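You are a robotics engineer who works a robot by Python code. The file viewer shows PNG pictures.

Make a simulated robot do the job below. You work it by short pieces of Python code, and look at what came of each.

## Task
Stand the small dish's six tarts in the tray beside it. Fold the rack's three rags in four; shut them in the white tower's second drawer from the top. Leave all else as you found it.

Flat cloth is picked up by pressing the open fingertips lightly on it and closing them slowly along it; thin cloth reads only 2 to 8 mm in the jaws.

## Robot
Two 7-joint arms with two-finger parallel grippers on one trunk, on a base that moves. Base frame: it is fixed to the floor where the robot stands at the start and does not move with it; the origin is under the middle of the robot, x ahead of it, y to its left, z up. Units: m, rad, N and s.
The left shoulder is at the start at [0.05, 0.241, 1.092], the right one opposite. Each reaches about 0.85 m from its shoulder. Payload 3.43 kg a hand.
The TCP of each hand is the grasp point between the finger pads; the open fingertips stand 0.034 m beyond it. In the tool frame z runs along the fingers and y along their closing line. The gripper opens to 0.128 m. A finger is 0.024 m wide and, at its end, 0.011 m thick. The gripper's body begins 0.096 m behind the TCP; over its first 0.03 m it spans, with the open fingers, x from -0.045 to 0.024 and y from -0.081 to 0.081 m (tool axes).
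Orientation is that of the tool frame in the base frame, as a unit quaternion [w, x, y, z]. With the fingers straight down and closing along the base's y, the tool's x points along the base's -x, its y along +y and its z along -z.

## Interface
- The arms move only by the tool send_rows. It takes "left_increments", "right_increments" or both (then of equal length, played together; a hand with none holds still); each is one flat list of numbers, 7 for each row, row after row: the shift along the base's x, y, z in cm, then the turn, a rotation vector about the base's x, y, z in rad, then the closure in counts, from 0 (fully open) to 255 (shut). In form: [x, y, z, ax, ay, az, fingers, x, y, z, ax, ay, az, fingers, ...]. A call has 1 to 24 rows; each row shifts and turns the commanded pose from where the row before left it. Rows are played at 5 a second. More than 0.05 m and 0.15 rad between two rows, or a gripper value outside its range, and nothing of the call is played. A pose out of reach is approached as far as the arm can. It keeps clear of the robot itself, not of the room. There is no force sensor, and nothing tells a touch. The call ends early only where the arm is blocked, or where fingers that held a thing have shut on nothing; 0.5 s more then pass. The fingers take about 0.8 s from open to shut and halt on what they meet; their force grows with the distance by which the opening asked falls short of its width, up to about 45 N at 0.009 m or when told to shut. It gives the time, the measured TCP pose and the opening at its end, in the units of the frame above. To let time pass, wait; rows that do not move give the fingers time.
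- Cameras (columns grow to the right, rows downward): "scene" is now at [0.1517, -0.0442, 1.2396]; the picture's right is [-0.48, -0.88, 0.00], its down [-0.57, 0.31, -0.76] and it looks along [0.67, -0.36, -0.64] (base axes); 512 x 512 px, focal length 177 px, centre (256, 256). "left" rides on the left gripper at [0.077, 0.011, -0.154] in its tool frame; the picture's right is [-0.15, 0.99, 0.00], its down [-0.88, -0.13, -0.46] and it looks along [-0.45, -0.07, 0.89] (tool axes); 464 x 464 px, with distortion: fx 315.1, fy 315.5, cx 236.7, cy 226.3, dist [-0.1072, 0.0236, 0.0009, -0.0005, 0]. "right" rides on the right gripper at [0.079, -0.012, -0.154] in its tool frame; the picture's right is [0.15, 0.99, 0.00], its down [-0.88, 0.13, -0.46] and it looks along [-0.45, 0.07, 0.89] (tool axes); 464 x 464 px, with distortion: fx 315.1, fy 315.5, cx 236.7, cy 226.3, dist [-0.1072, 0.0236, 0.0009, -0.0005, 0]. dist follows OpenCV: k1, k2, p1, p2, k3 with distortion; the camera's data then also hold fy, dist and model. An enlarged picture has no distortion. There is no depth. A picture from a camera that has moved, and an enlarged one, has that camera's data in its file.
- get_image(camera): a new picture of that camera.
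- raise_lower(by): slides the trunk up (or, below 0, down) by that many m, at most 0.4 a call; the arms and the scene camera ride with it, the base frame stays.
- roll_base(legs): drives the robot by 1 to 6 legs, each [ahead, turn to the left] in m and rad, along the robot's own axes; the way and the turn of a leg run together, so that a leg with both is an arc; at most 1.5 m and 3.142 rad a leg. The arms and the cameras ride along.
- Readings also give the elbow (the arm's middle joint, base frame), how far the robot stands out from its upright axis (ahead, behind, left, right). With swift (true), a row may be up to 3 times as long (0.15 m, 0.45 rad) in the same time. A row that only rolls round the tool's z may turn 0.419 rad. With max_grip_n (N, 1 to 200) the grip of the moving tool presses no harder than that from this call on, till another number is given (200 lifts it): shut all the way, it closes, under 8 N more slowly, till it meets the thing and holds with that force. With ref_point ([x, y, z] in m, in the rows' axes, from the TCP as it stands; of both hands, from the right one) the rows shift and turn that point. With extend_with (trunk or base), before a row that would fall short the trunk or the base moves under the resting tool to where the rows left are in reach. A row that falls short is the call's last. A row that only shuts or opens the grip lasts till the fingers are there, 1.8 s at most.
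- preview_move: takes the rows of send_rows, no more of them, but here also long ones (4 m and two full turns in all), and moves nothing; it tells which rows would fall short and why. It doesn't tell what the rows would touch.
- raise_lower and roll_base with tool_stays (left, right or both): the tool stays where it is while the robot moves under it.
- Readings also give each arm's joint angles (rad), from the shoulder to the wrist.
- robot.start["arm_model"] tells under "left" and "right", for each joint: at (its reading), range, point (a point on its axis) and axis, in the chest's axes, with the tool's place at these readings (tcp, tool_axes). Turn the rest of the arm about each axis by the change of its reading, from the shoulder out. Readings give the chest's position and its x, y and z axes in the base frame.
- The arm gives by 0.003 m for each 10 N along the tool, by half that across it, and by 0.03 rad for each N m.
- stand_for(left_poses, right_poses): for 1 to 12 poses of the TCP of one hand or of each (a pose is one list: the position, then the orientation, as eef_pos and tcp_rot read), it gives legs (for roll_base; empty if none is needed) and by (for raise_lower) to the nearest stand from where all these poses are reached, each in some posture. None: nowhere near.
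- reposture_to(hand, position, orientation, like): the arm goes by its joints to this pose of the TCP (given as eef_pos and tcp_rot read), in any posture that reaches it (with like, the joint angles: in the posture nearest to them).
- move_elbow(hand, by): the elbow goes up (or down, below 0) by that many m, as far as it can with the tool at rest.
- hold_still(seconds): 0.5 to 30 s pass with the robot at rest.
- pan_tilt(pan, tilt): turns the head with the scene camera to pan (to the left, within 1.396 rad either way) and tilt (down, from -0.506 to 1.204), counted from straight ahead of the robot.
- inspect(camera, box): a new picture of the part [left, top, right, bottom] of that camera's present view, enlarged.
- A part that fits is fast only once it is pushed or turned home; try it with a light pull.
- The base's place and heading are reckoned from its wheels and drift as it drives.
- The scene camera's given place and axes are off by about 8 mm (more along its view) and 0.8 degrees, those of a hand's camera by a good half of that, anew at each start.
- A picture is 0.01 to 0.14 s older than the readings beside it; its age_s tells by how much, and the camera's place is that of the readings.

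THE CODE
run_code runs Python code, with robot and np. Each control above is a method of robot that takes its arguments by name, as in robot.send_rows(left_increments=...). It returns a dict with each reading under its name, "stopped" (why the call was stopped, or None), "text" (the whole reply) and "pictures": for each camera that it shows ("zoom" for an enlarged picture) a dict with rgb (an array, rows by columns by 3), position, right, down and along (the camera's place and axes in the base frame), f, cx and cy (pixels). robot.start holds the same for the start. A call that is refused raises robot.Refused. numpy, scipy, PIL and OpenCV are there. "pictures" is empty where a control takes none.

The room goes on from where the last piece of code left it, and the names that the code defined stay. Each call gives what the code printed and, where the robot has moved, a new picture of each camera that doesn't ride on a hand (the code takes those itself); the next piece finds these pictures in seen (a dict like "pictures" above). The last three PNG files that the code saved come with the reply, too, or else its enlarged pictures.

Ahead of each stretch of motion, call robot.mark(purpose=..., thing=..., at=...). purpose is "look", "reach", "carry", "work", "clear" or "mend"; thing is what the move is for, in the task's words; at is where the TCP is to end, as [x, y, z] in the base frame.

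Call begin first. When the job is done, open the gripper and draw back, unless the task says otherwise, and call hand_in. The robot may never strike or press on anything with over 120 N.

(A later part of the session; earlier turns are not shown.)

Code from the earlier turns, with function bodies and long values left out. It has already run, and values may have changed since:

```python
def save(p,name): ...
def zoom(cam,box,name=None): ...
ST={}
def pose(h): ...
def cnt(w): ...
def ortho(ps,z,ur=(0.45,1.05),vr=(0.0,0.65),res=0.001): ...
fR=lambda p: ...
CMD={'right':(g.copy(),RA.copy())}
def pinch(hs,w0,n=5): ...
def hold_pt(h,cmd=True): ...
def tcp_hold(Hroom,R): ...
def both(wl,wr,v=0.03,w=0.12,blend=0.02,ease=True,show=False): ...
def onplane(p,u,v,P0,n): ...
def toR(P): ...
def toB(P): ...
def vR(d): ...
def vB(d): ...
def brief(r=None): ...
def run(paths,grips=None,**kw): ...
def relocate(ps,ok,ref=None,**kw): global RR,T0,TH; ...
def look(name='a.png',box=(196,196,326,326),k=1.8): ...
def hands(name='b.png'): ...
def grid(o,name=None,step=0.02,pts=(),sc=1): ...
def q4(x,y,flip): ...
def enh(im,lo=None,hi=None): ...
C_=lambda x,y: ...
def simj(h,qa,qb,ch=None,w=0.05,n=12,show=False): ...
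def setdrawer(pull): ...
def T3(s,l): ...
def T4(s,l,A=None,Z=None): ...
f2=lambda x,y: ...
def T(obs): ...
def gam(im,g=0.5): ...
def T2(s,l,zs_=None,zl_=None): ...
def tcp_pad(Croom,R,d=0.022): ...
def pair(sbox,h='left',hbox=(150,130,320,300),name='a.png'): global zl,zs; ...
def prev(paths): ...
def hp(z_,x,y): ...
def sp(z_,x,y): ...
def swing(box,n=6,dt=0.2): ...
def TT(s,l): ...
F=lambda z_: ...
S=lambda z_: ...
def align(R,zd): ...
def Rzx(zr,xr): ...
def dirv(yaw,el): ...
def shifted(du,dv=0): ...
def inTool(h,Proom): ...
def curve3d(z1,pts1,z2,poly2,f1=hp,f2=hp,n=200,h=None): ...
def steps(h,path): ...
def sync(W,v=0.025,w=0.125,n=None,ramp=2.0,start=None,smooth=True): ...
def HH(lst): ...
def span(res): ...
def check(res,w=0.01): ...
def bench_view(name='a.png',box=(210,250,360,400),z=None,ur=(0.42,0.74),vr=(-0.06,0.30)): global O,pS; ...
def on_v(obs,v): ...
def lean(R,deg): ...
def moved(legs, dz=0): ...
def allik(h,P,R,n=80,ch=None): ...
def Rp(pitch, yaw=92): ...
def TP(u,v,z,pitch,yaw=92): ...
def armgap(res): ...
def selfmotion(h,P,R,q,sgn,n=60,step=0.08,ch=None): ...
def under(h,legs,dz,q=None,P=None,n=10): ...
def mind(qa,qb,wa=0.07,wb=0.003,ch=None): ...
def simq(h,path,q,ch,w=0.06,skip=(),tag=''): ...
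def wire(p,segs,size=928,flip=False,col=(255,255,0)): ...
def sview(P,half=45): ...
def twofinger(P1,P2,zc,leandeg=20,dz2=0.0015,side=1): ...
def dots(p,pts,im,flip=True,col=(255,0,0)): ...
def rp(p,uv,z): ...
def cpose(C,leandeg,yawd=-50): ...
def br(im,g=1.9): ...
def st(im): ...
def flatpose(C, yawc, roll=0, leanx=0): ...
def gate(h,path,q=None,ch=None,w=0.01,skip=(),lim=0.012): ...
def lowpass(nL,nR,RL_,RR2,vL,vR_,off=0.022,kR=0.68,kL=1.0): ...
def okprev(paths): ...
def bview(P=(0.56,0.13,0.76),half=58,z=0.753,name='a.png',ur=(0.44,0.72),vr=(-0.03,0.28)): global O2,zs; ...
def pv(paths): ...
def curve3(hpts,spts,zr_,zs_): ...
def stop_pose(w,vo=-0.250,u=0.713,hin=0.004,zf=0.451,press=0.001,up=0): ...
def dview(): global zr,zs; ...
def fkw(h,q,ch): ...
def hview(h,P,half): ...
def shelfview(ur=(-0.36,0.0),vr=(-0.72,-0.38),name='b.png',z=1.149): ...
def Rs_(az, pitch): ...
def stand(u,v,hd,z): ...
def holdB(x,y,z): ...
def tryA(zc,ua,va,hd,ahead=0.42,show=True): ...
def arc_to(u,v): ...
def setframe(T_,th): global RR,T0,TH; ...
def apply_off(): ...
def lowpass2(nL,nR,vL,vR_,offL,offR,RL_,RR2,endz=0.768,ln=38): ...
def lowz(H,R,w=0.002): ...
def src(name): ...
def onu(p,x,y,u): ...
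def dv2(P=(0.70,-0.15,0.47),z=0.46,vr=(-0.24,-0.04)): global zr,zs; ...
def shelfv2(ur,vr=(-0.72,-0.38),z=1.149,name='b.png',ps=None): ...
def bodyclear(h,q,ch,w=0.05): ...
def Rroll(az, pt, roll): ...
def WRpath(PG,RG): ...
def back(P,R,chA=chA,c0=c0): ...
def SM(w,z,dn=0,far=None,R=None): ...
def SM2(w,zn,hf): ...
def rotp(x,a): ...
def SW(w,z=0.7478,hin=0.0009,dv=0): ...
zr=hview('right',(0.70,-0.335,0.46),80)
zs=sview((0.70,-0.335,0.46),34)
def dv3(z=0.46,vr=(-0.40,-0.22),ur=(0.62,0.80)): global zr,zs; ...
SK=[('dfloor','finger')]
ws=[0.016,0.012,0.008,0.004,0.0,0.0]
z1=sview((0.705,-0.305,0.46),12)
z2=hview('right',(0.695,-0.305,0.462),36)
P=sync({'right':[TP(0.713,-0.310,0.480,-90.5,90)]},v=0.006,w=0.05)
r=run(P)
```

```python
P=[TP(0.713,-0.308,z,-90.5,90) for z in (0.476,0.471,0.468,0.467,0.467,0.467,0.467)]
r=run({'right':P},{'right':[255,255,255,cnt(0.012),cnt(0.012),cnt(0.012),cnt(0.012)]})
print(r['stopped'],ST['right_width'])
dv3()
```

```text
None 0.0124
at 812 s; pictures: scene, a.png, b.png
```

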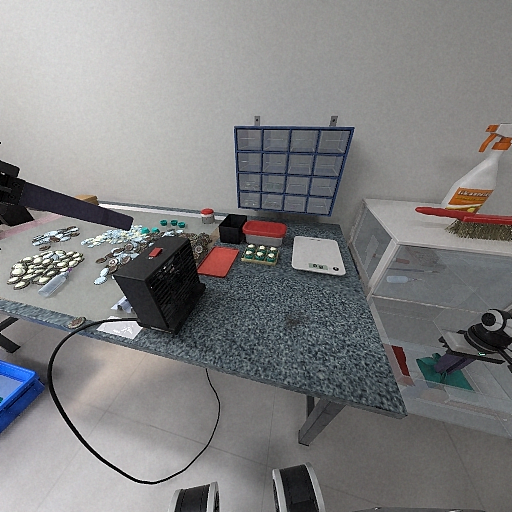

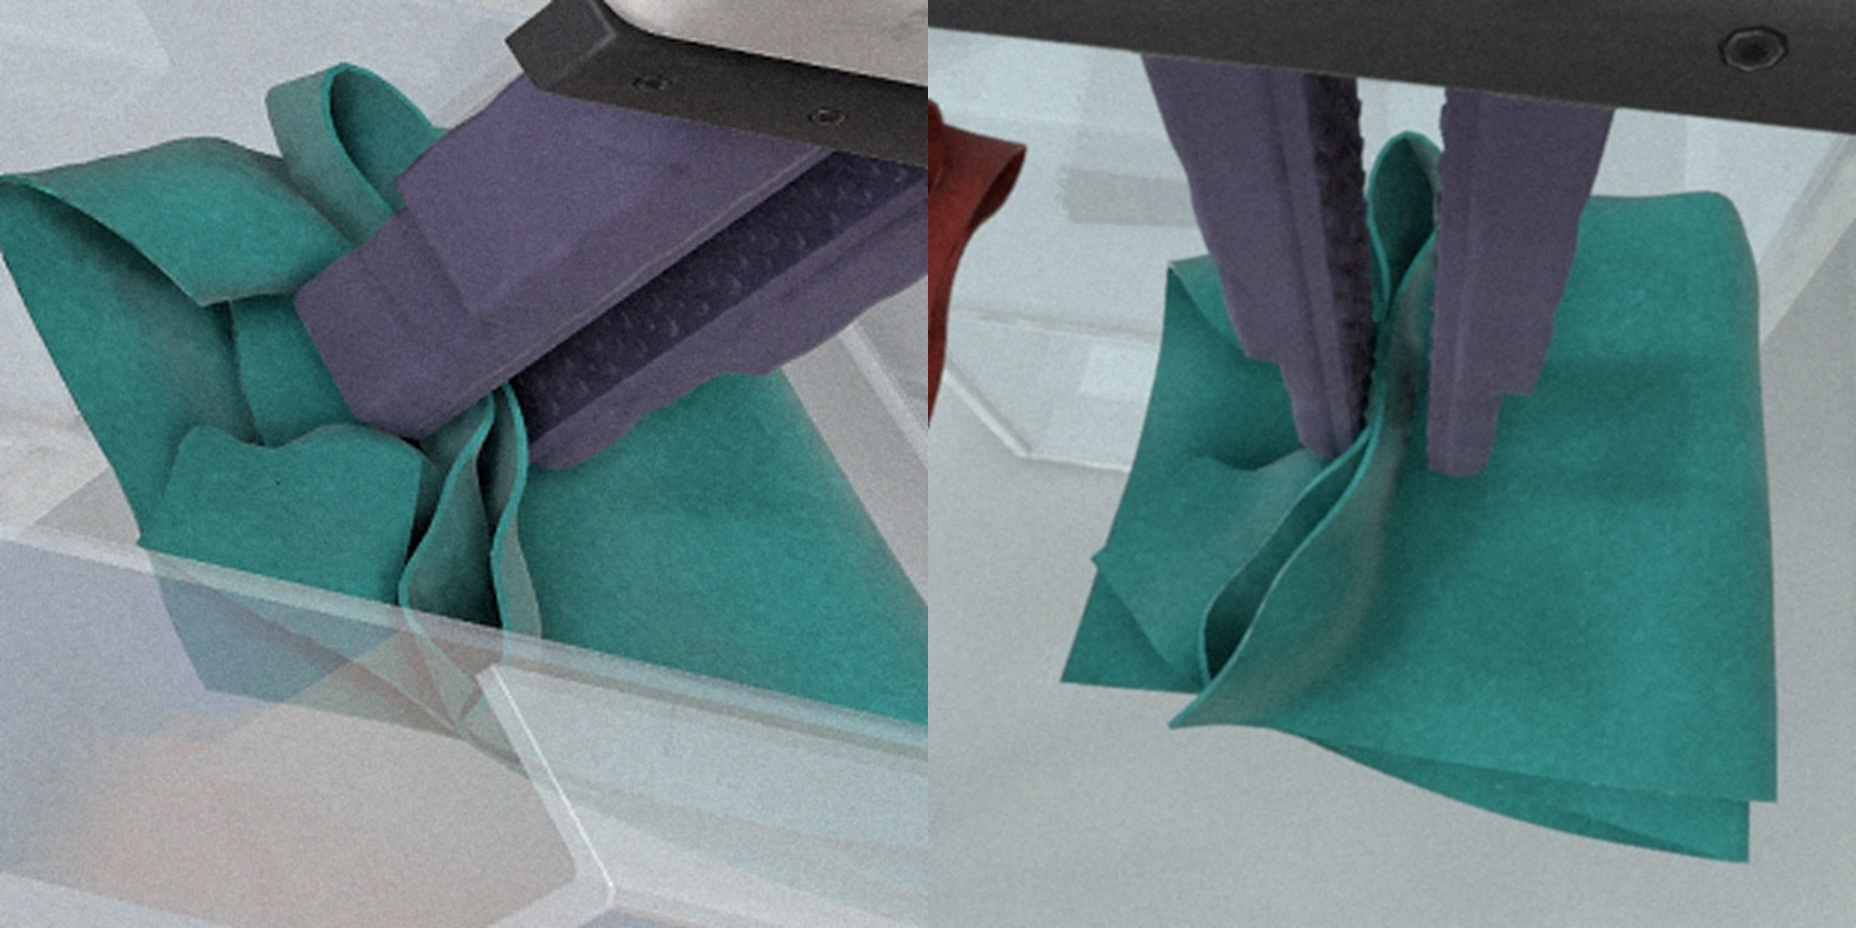

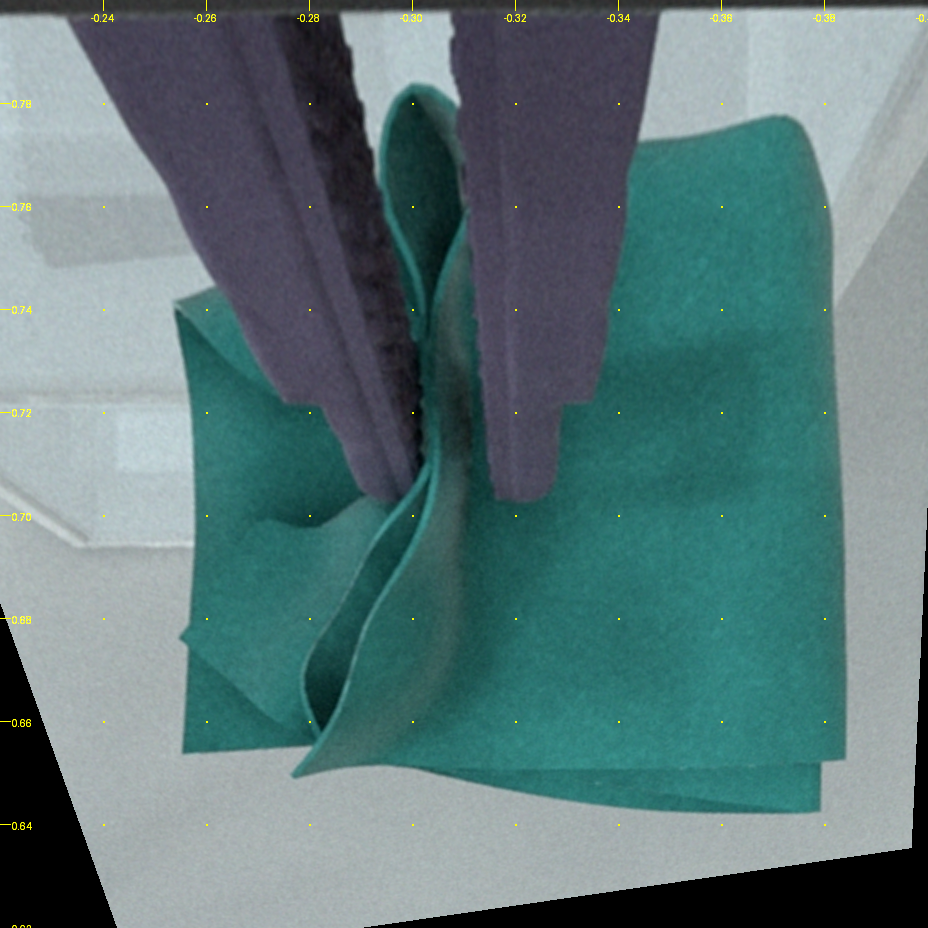

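```python
P=[TP(0.713,v,z,-90.5,90) for v,z in ((-0.307,0.468),(-0.3055,0.4685),(-0.304,0.469),(-0.3035,0.469),(-0.3035,0.469))]
r=run({'right':P},{'right':[255]*5},max_grip_n=22)
print(r['stopped'],ST['right_width'])
if ST['right_width']<0.003:
    P=sync({'right':[TP(0.713,-0.305,0.490,-90.5,90)]},v=0.007,w=0.05)
    r=run(P);print(r['stopped'],ST['right_width'])
dv3()
```

```text
None 0.0032
at 813 s; pictures: scene, a.png, b.png
```

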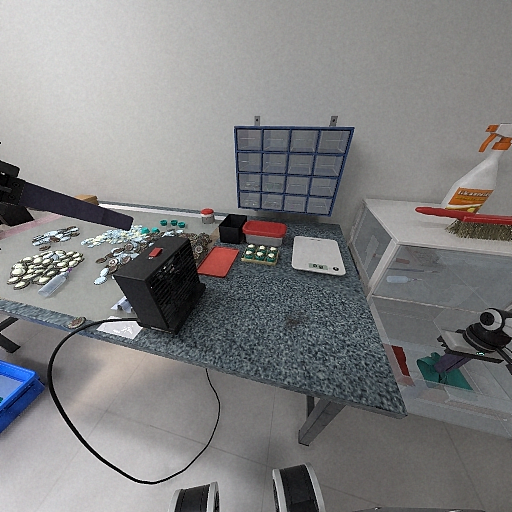

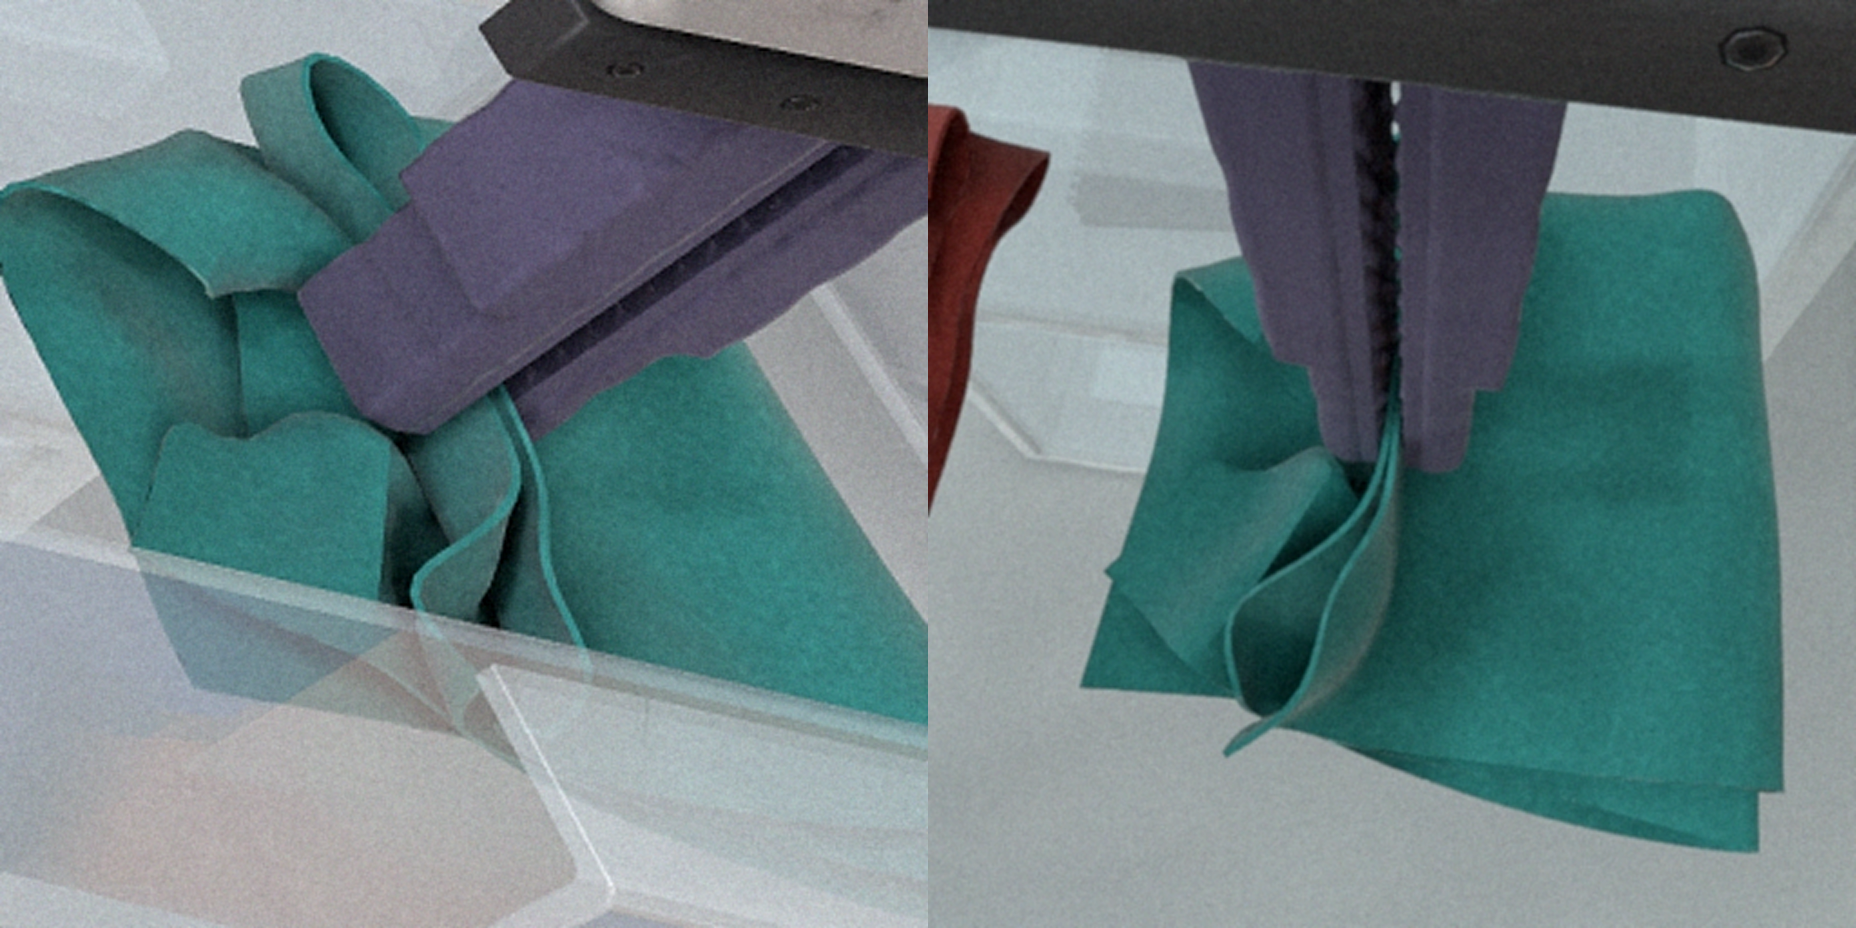

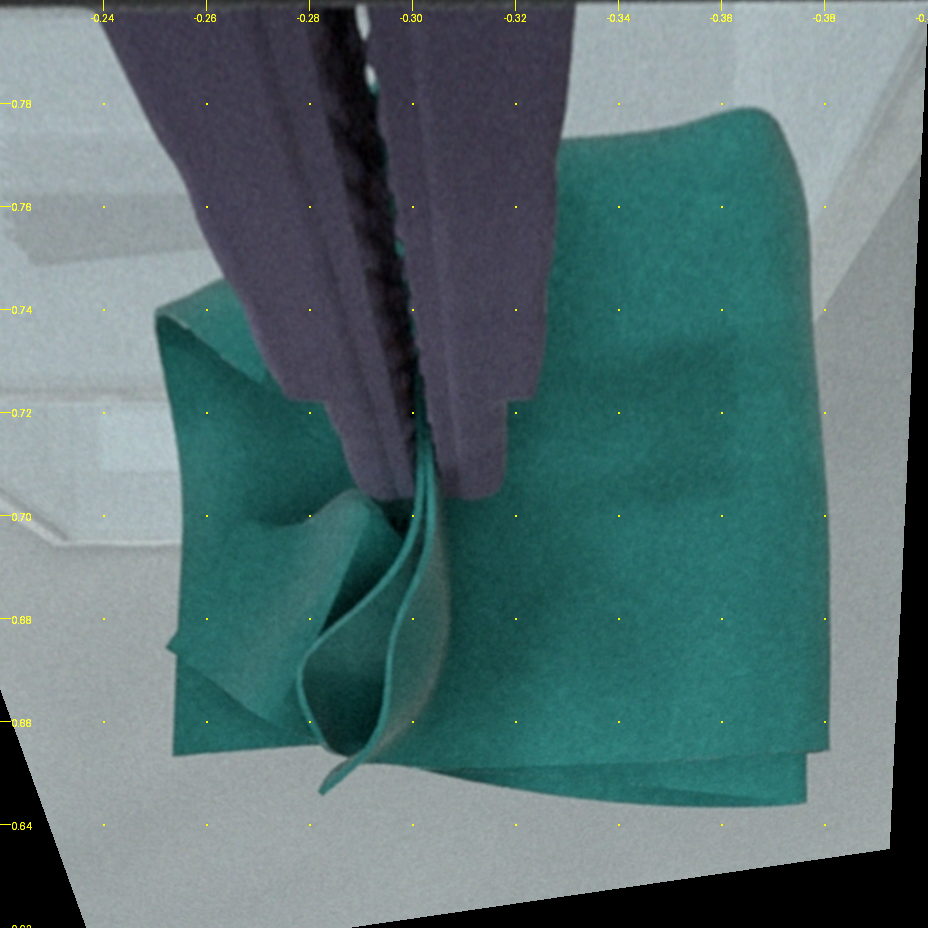

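```python
P=sync({'right':[TP(0.713,-0.307,0.498,-90.5,90)]},v=0.008,w=0.05)
r=run(P);print(r['stopped'],ST['right_width'])
dv3()
```

```text
None 0.0032
at 815 s; pictures: scene, a.png, b.png
```

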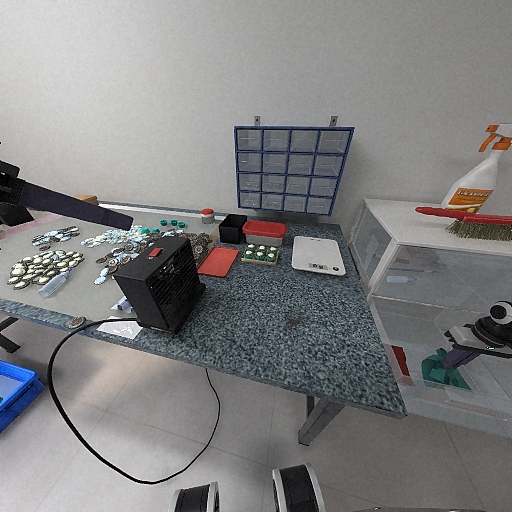

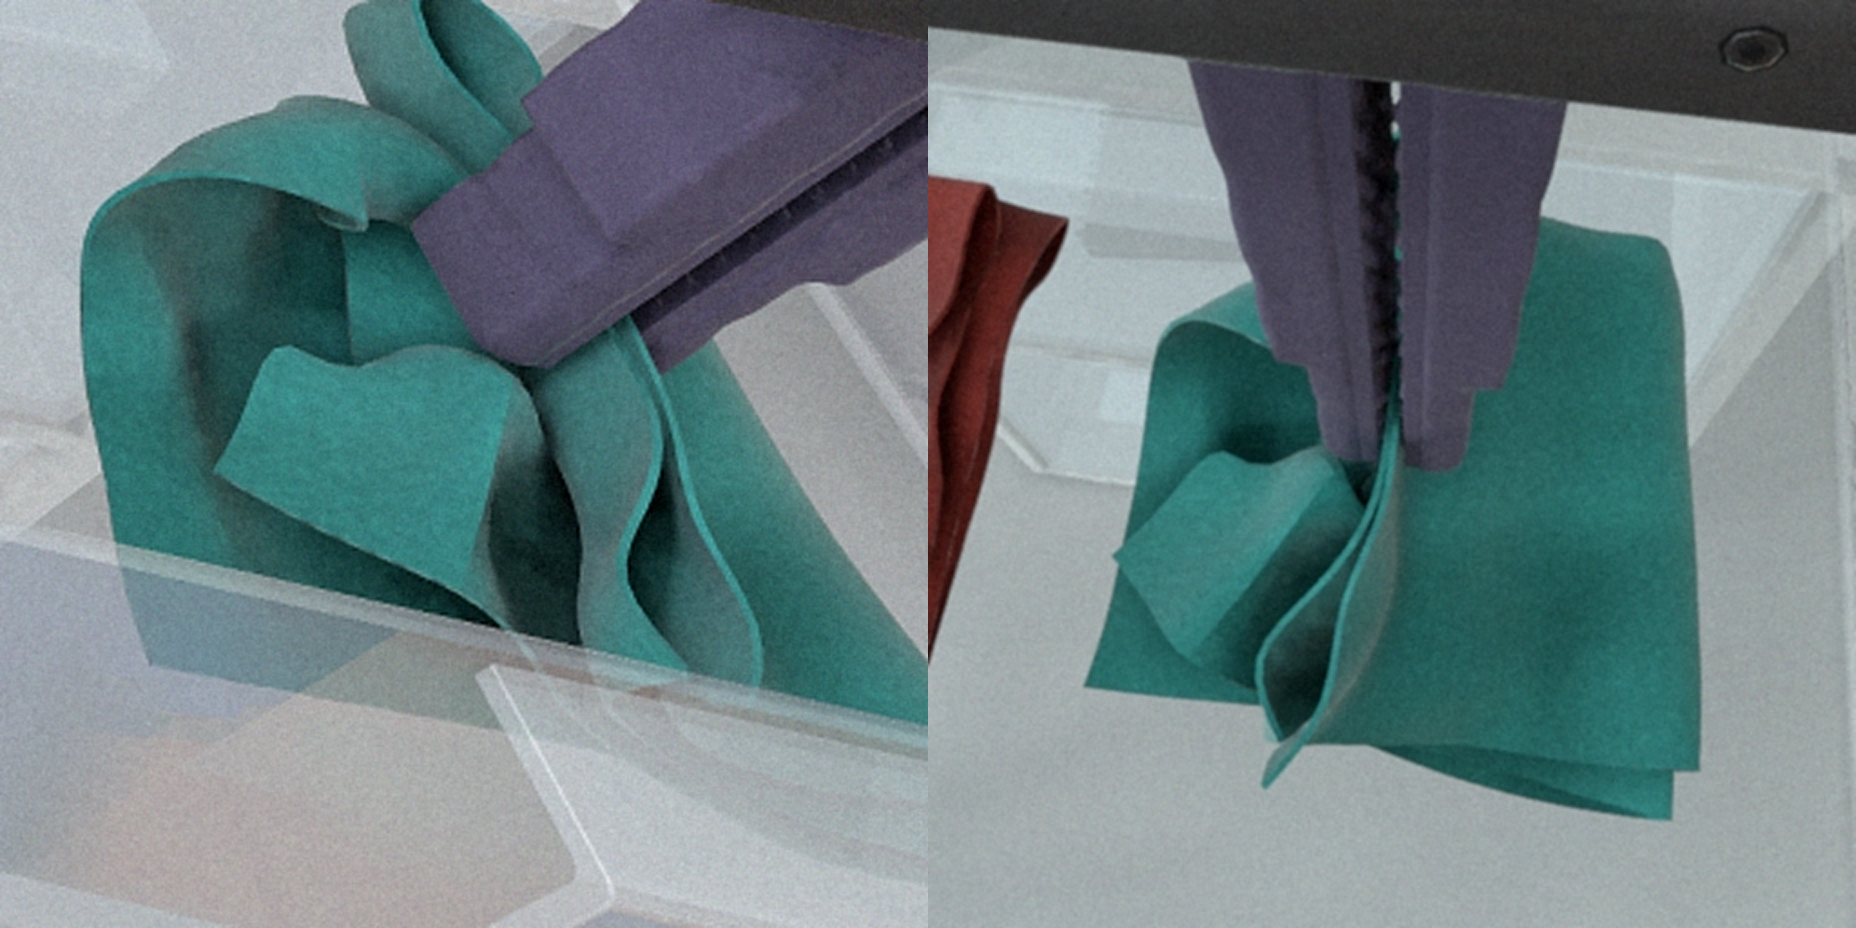

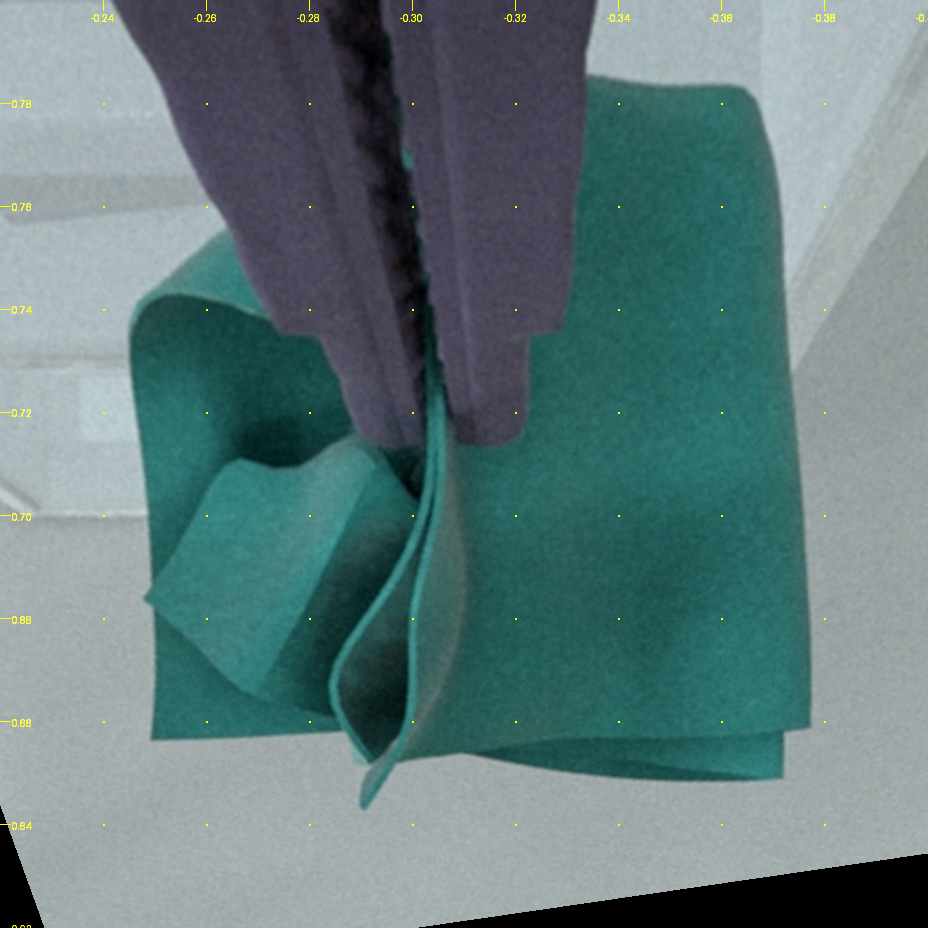

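```python
z1=sview((0.71,-0.295,0.49),13);z2=hview('right',(0.70,-0.297,0.492),36)
save(br(np.hstack([S(z1),F(z2)]),2.0),'a.png')
z3=sview((0.70,-0.30,0.48),30)
save(br(S(z3),1.8),'b.png')
```

```text
at 815 s; pictures: a.png, b.png
```

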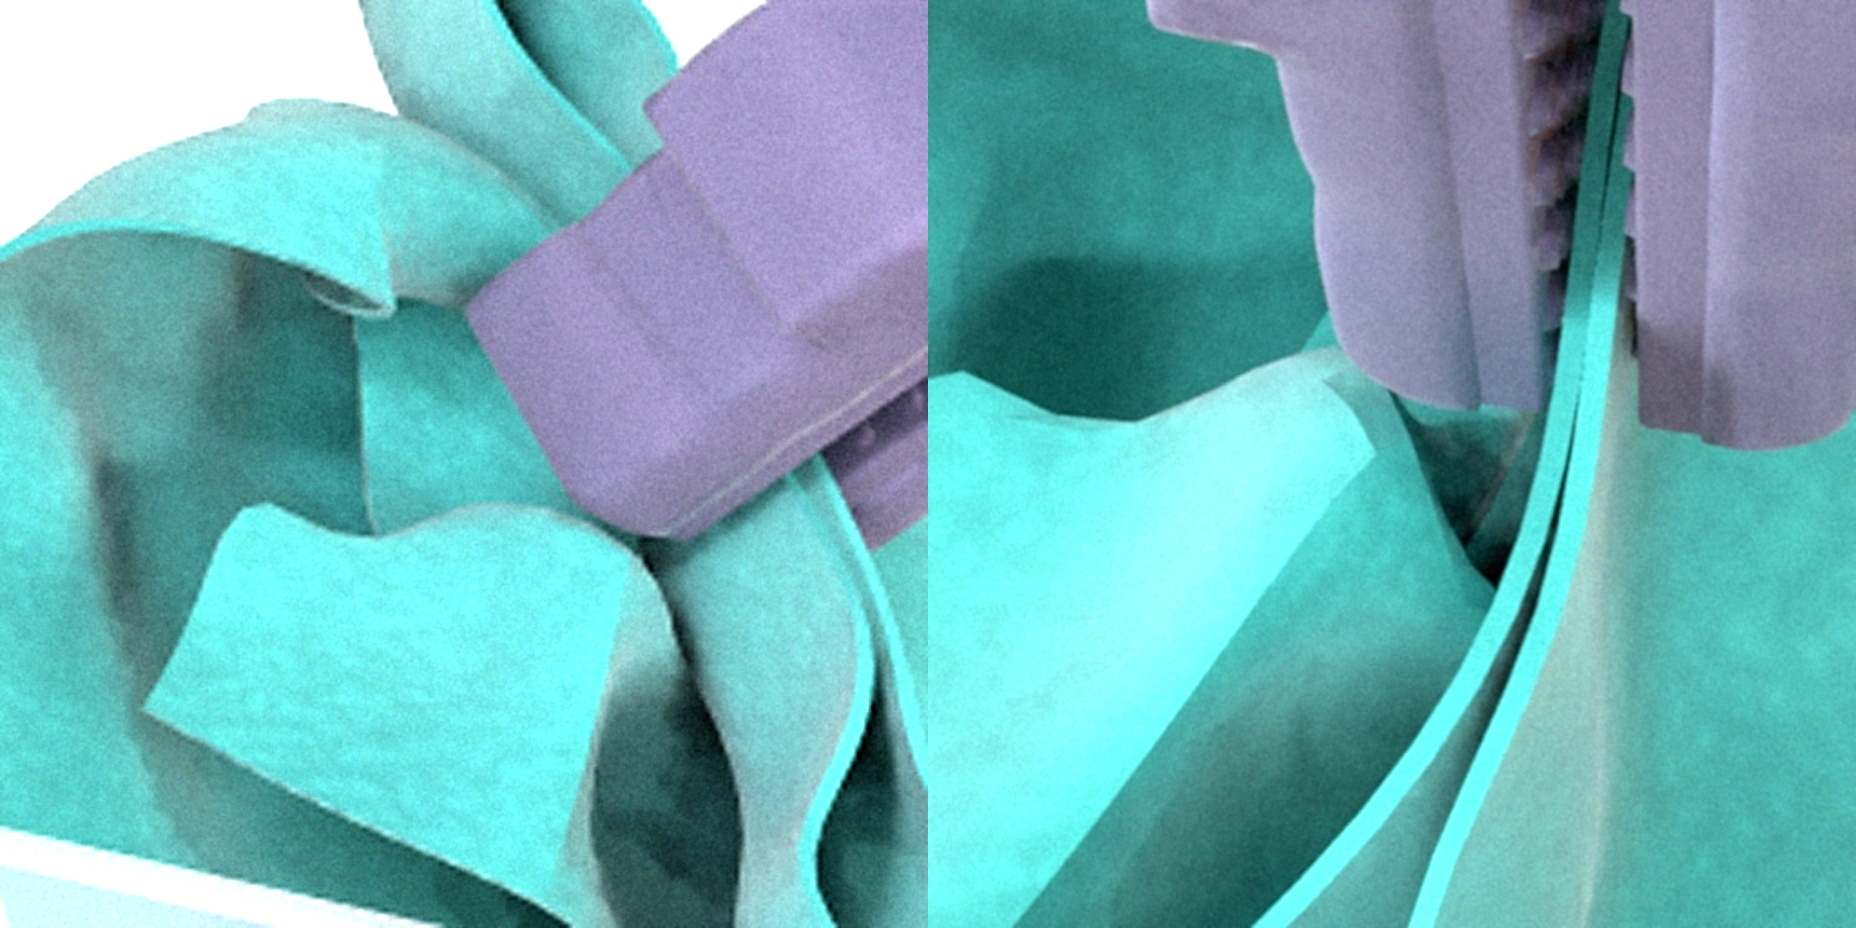

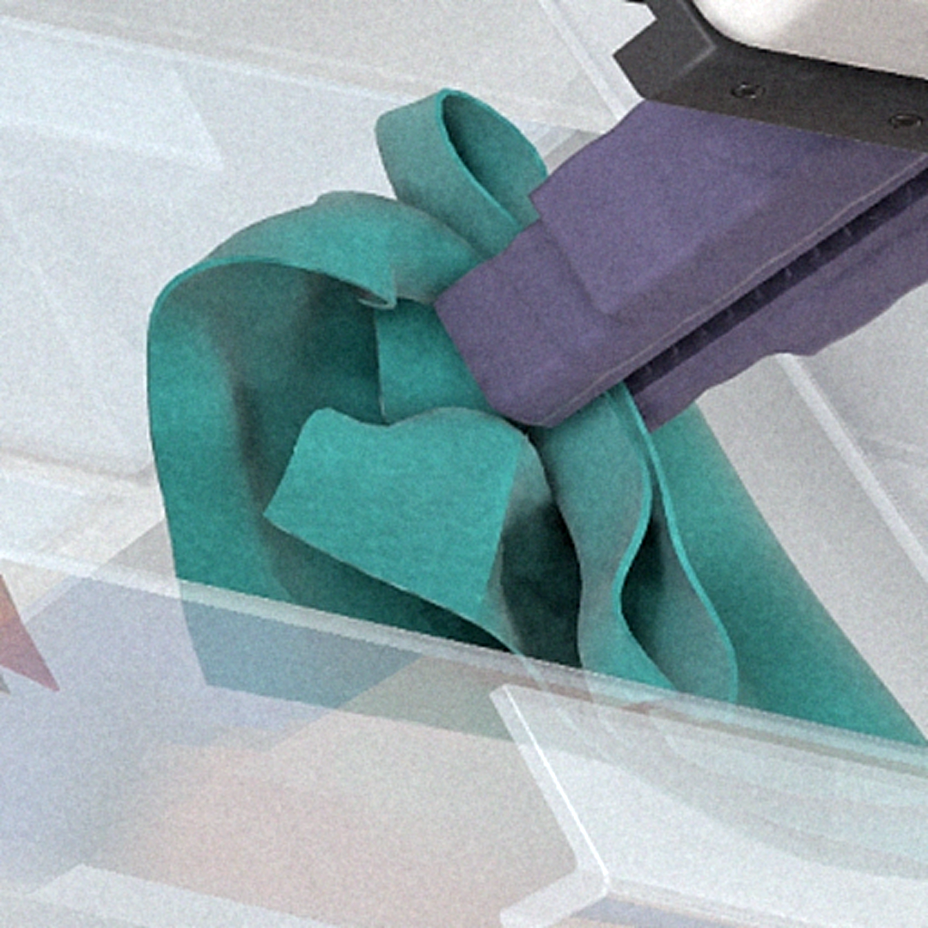

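```python
P=sync({'right':[TP(0.712,-0.297,0.490,-90.5,90),TP(0.711,-0.289,0.477,-90.5,90)]},v=0.006,w=0.05)
gate('right',P['right'],w=0.004,skip=SK,lim=0.012)
r=run(P);print(r['stopped'],ST['right_width'])
def dv4(vr=(-0.39,-0.19)):
    global zs,zr
    zs=sview((0.70,-0.29,0.465),30);zr=fR(zoom('right',(90,40,390,340)))
    save(br(np.hstack([S(zs),F(zr)]),1.5),'a.png')
    O1=ortho([zr],0.46,ur=(0.61,0.81),vr=vr,res=(vr[1]-vr[0])/928);save(br(grid(O1),1.5),'b.png')
dv4()
```

```text
right err 0.0 q [ 0.69  1.31 -1.24  0.96  1.71 -1.01 -0.07] [('dright', 'r.body', 0.029), ('dfront', 'r.cam', 0.037), ('dhandle', 'r.cam', 0.043)]
None 0.0032
at 816 s; pictures: scene, a.png, b.png
```

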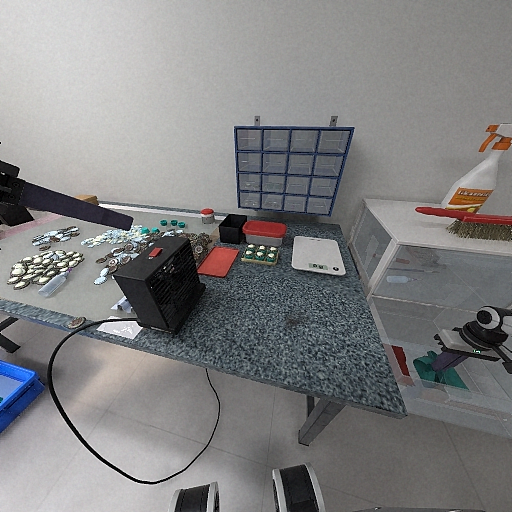

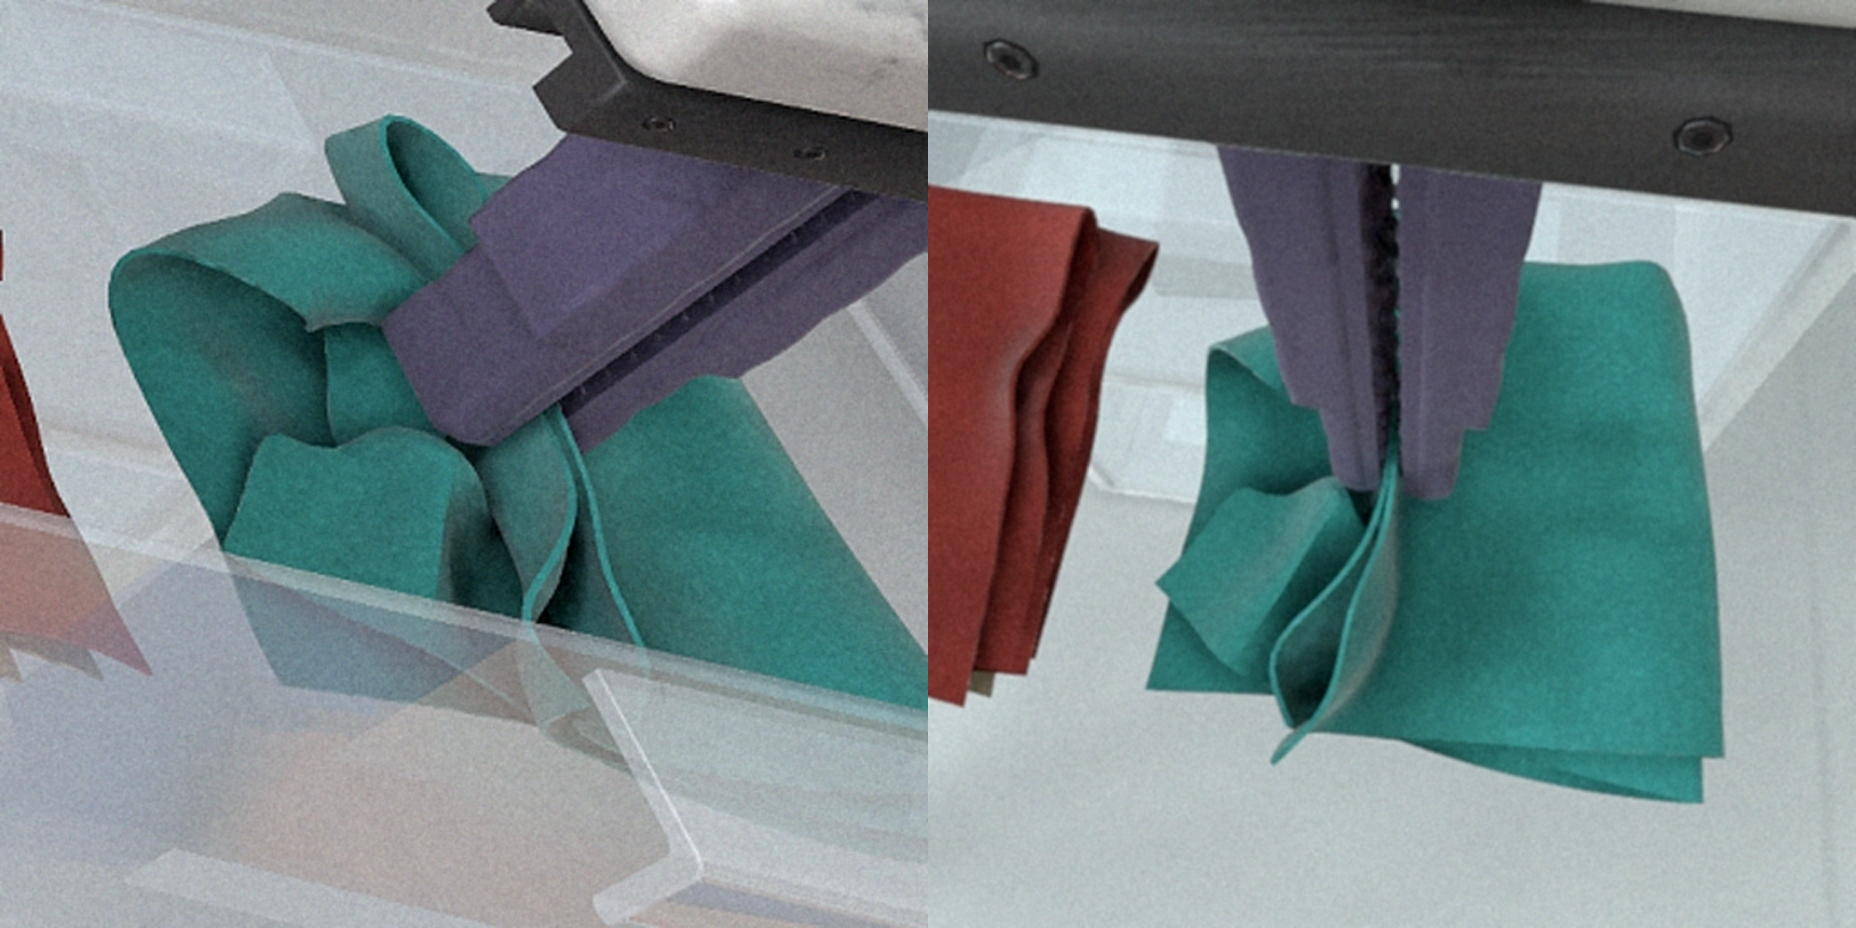

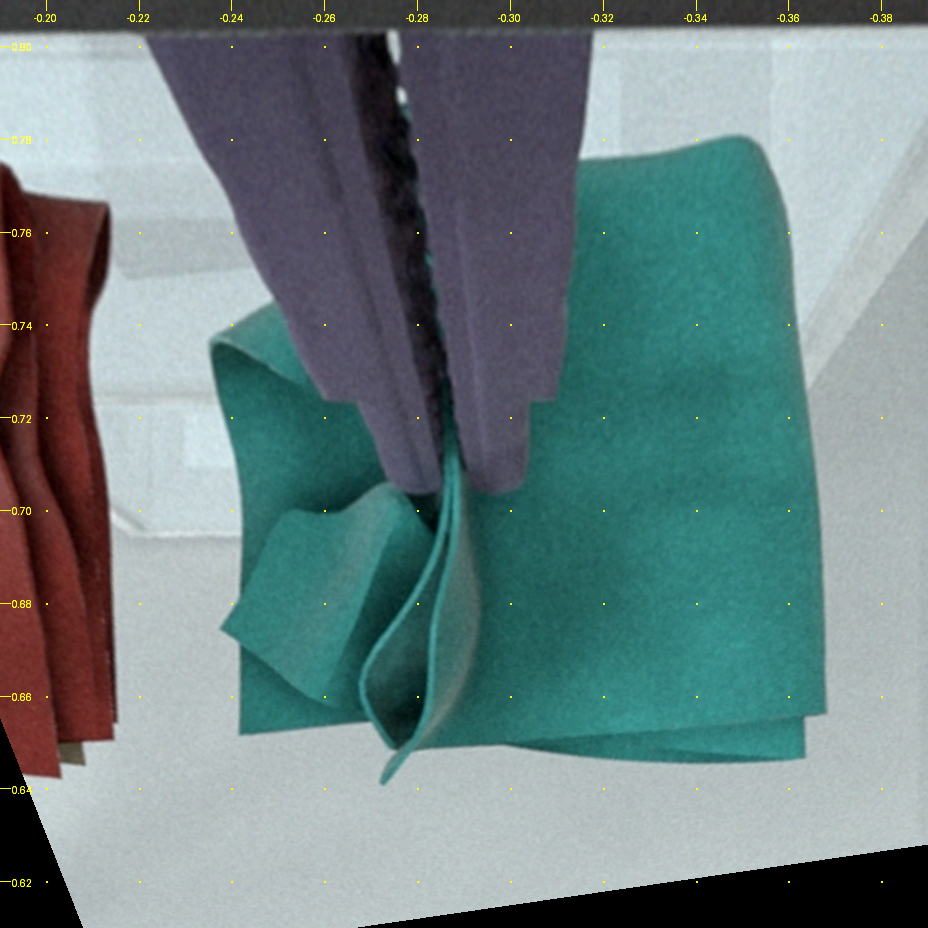

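```python
robot.mark(purpose='clear',thing='folded teal rag',at=[float(x) for x in TP(0.711,-0.262,0.53,-88,90)[0]])
seq=[(-0.289,0.477,0.012),(-0.287,0.477,0.016),(-0.284,0.479,0.022),(-0.280,0.483,0.030),(-0.276,0.489,0.038),(-0.272,0.497,0.046),(-0.268,0.508,0.05),(-0.265,0.52,0.05),(-0.264,0.53,0.05)]
P=[TP(0.711,v,z,-90.5,90) for v,z,w in seq]
gate('right',P,w=0.05,skip=SK,lim=0.012)
r=run({'right':P},{'right':[cnt(w) for v,z,w in seq]});print(r['stopped'],ST['right_width'])
dv4()
```

```text
right err 0.0 q [ 0.75  1.43 -1.22  1.19  1.64 -1.1   0.08] [('dfront', 'r.cam', 0.037), ('tophandle', 'r.wrist', 0.041), ('dhandle', 'r.cam', 0.043)]
None 0.0503
at 819 s; pictures: scene, a.png, b.png
```

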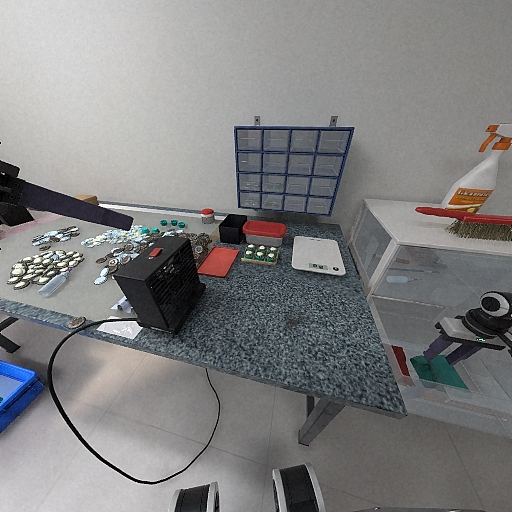

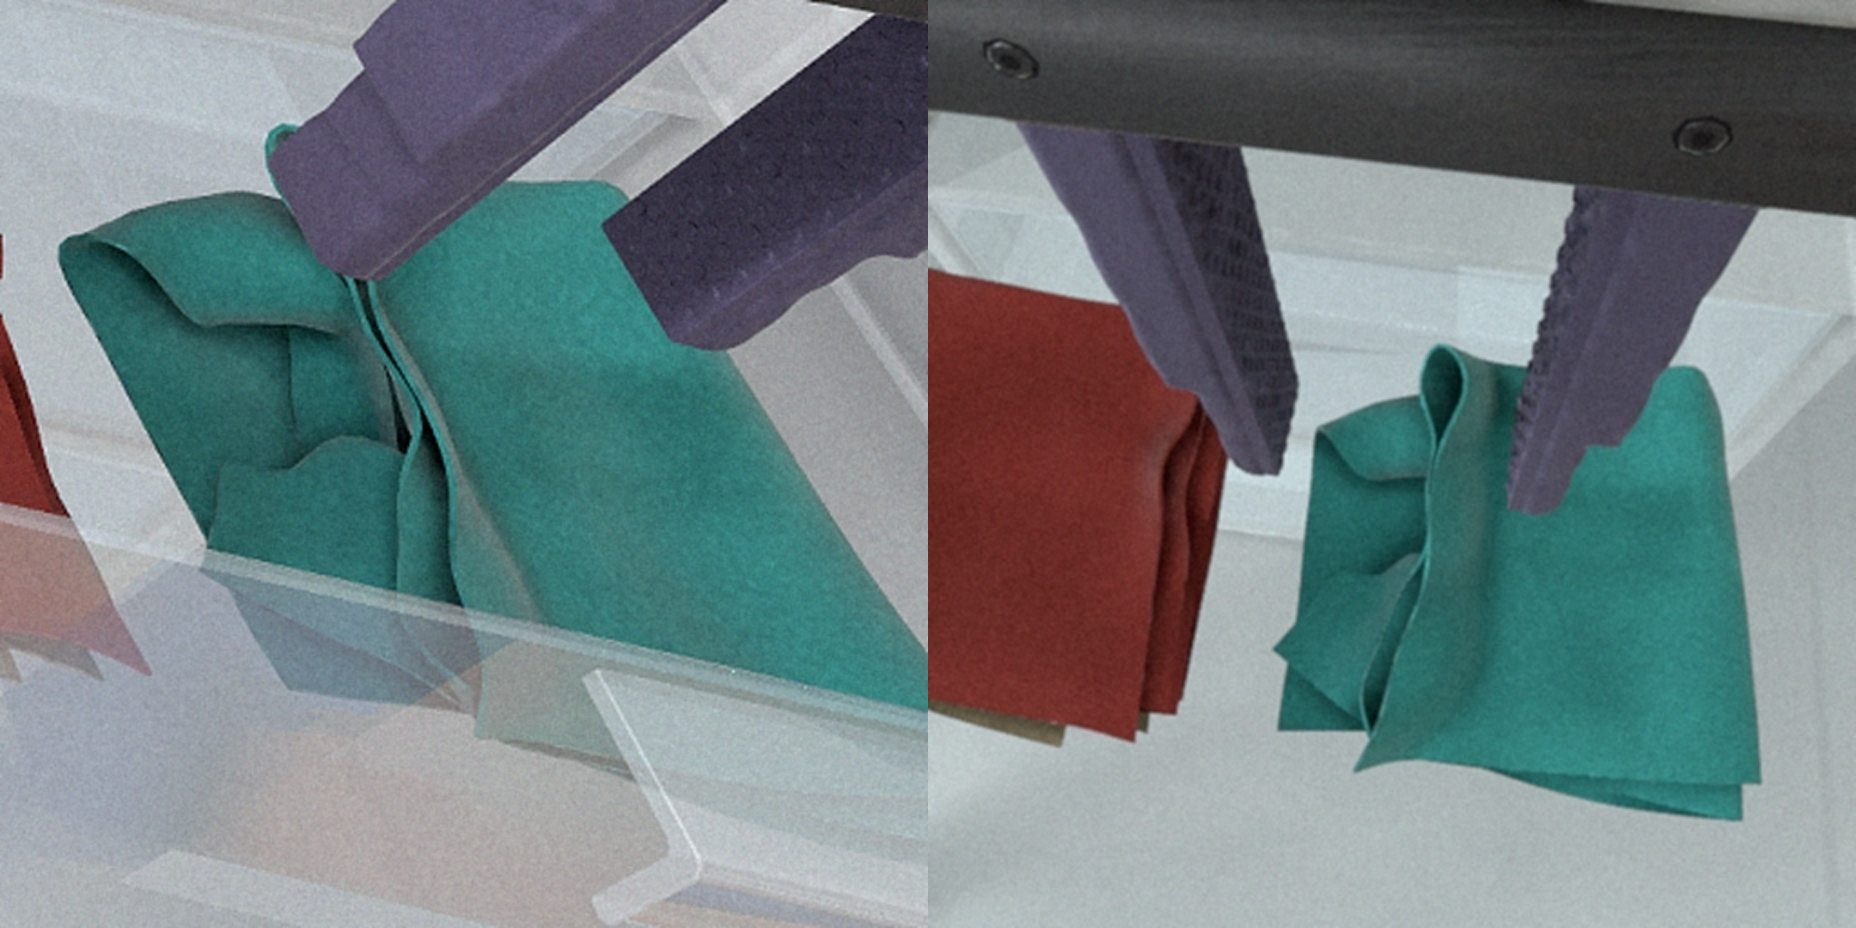

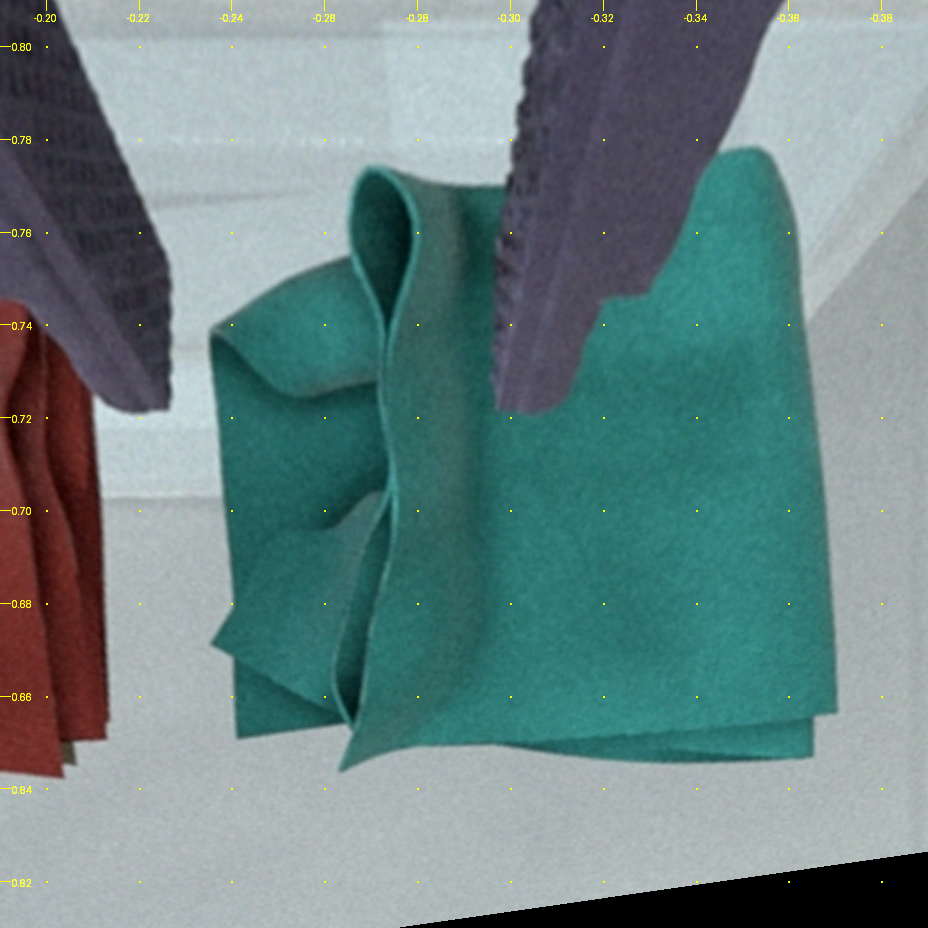

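```python
z1=sview((0.712,-0.272,0.466),11);z2=hview('right',(0.705,-0.268,0.465),34)
save(br(np.hstack([S(z1),F(z2)]),2.0),'a.png')
# average several shots to cut the grain
acc=0
for i in range(6): acc=acc+S(sview((0.712,-0.272,0.466),9)).astype(float)
save(br(acc/6,2.2),'b.png')
```

```text
at 819 s; pictures: a.png, b.png
```

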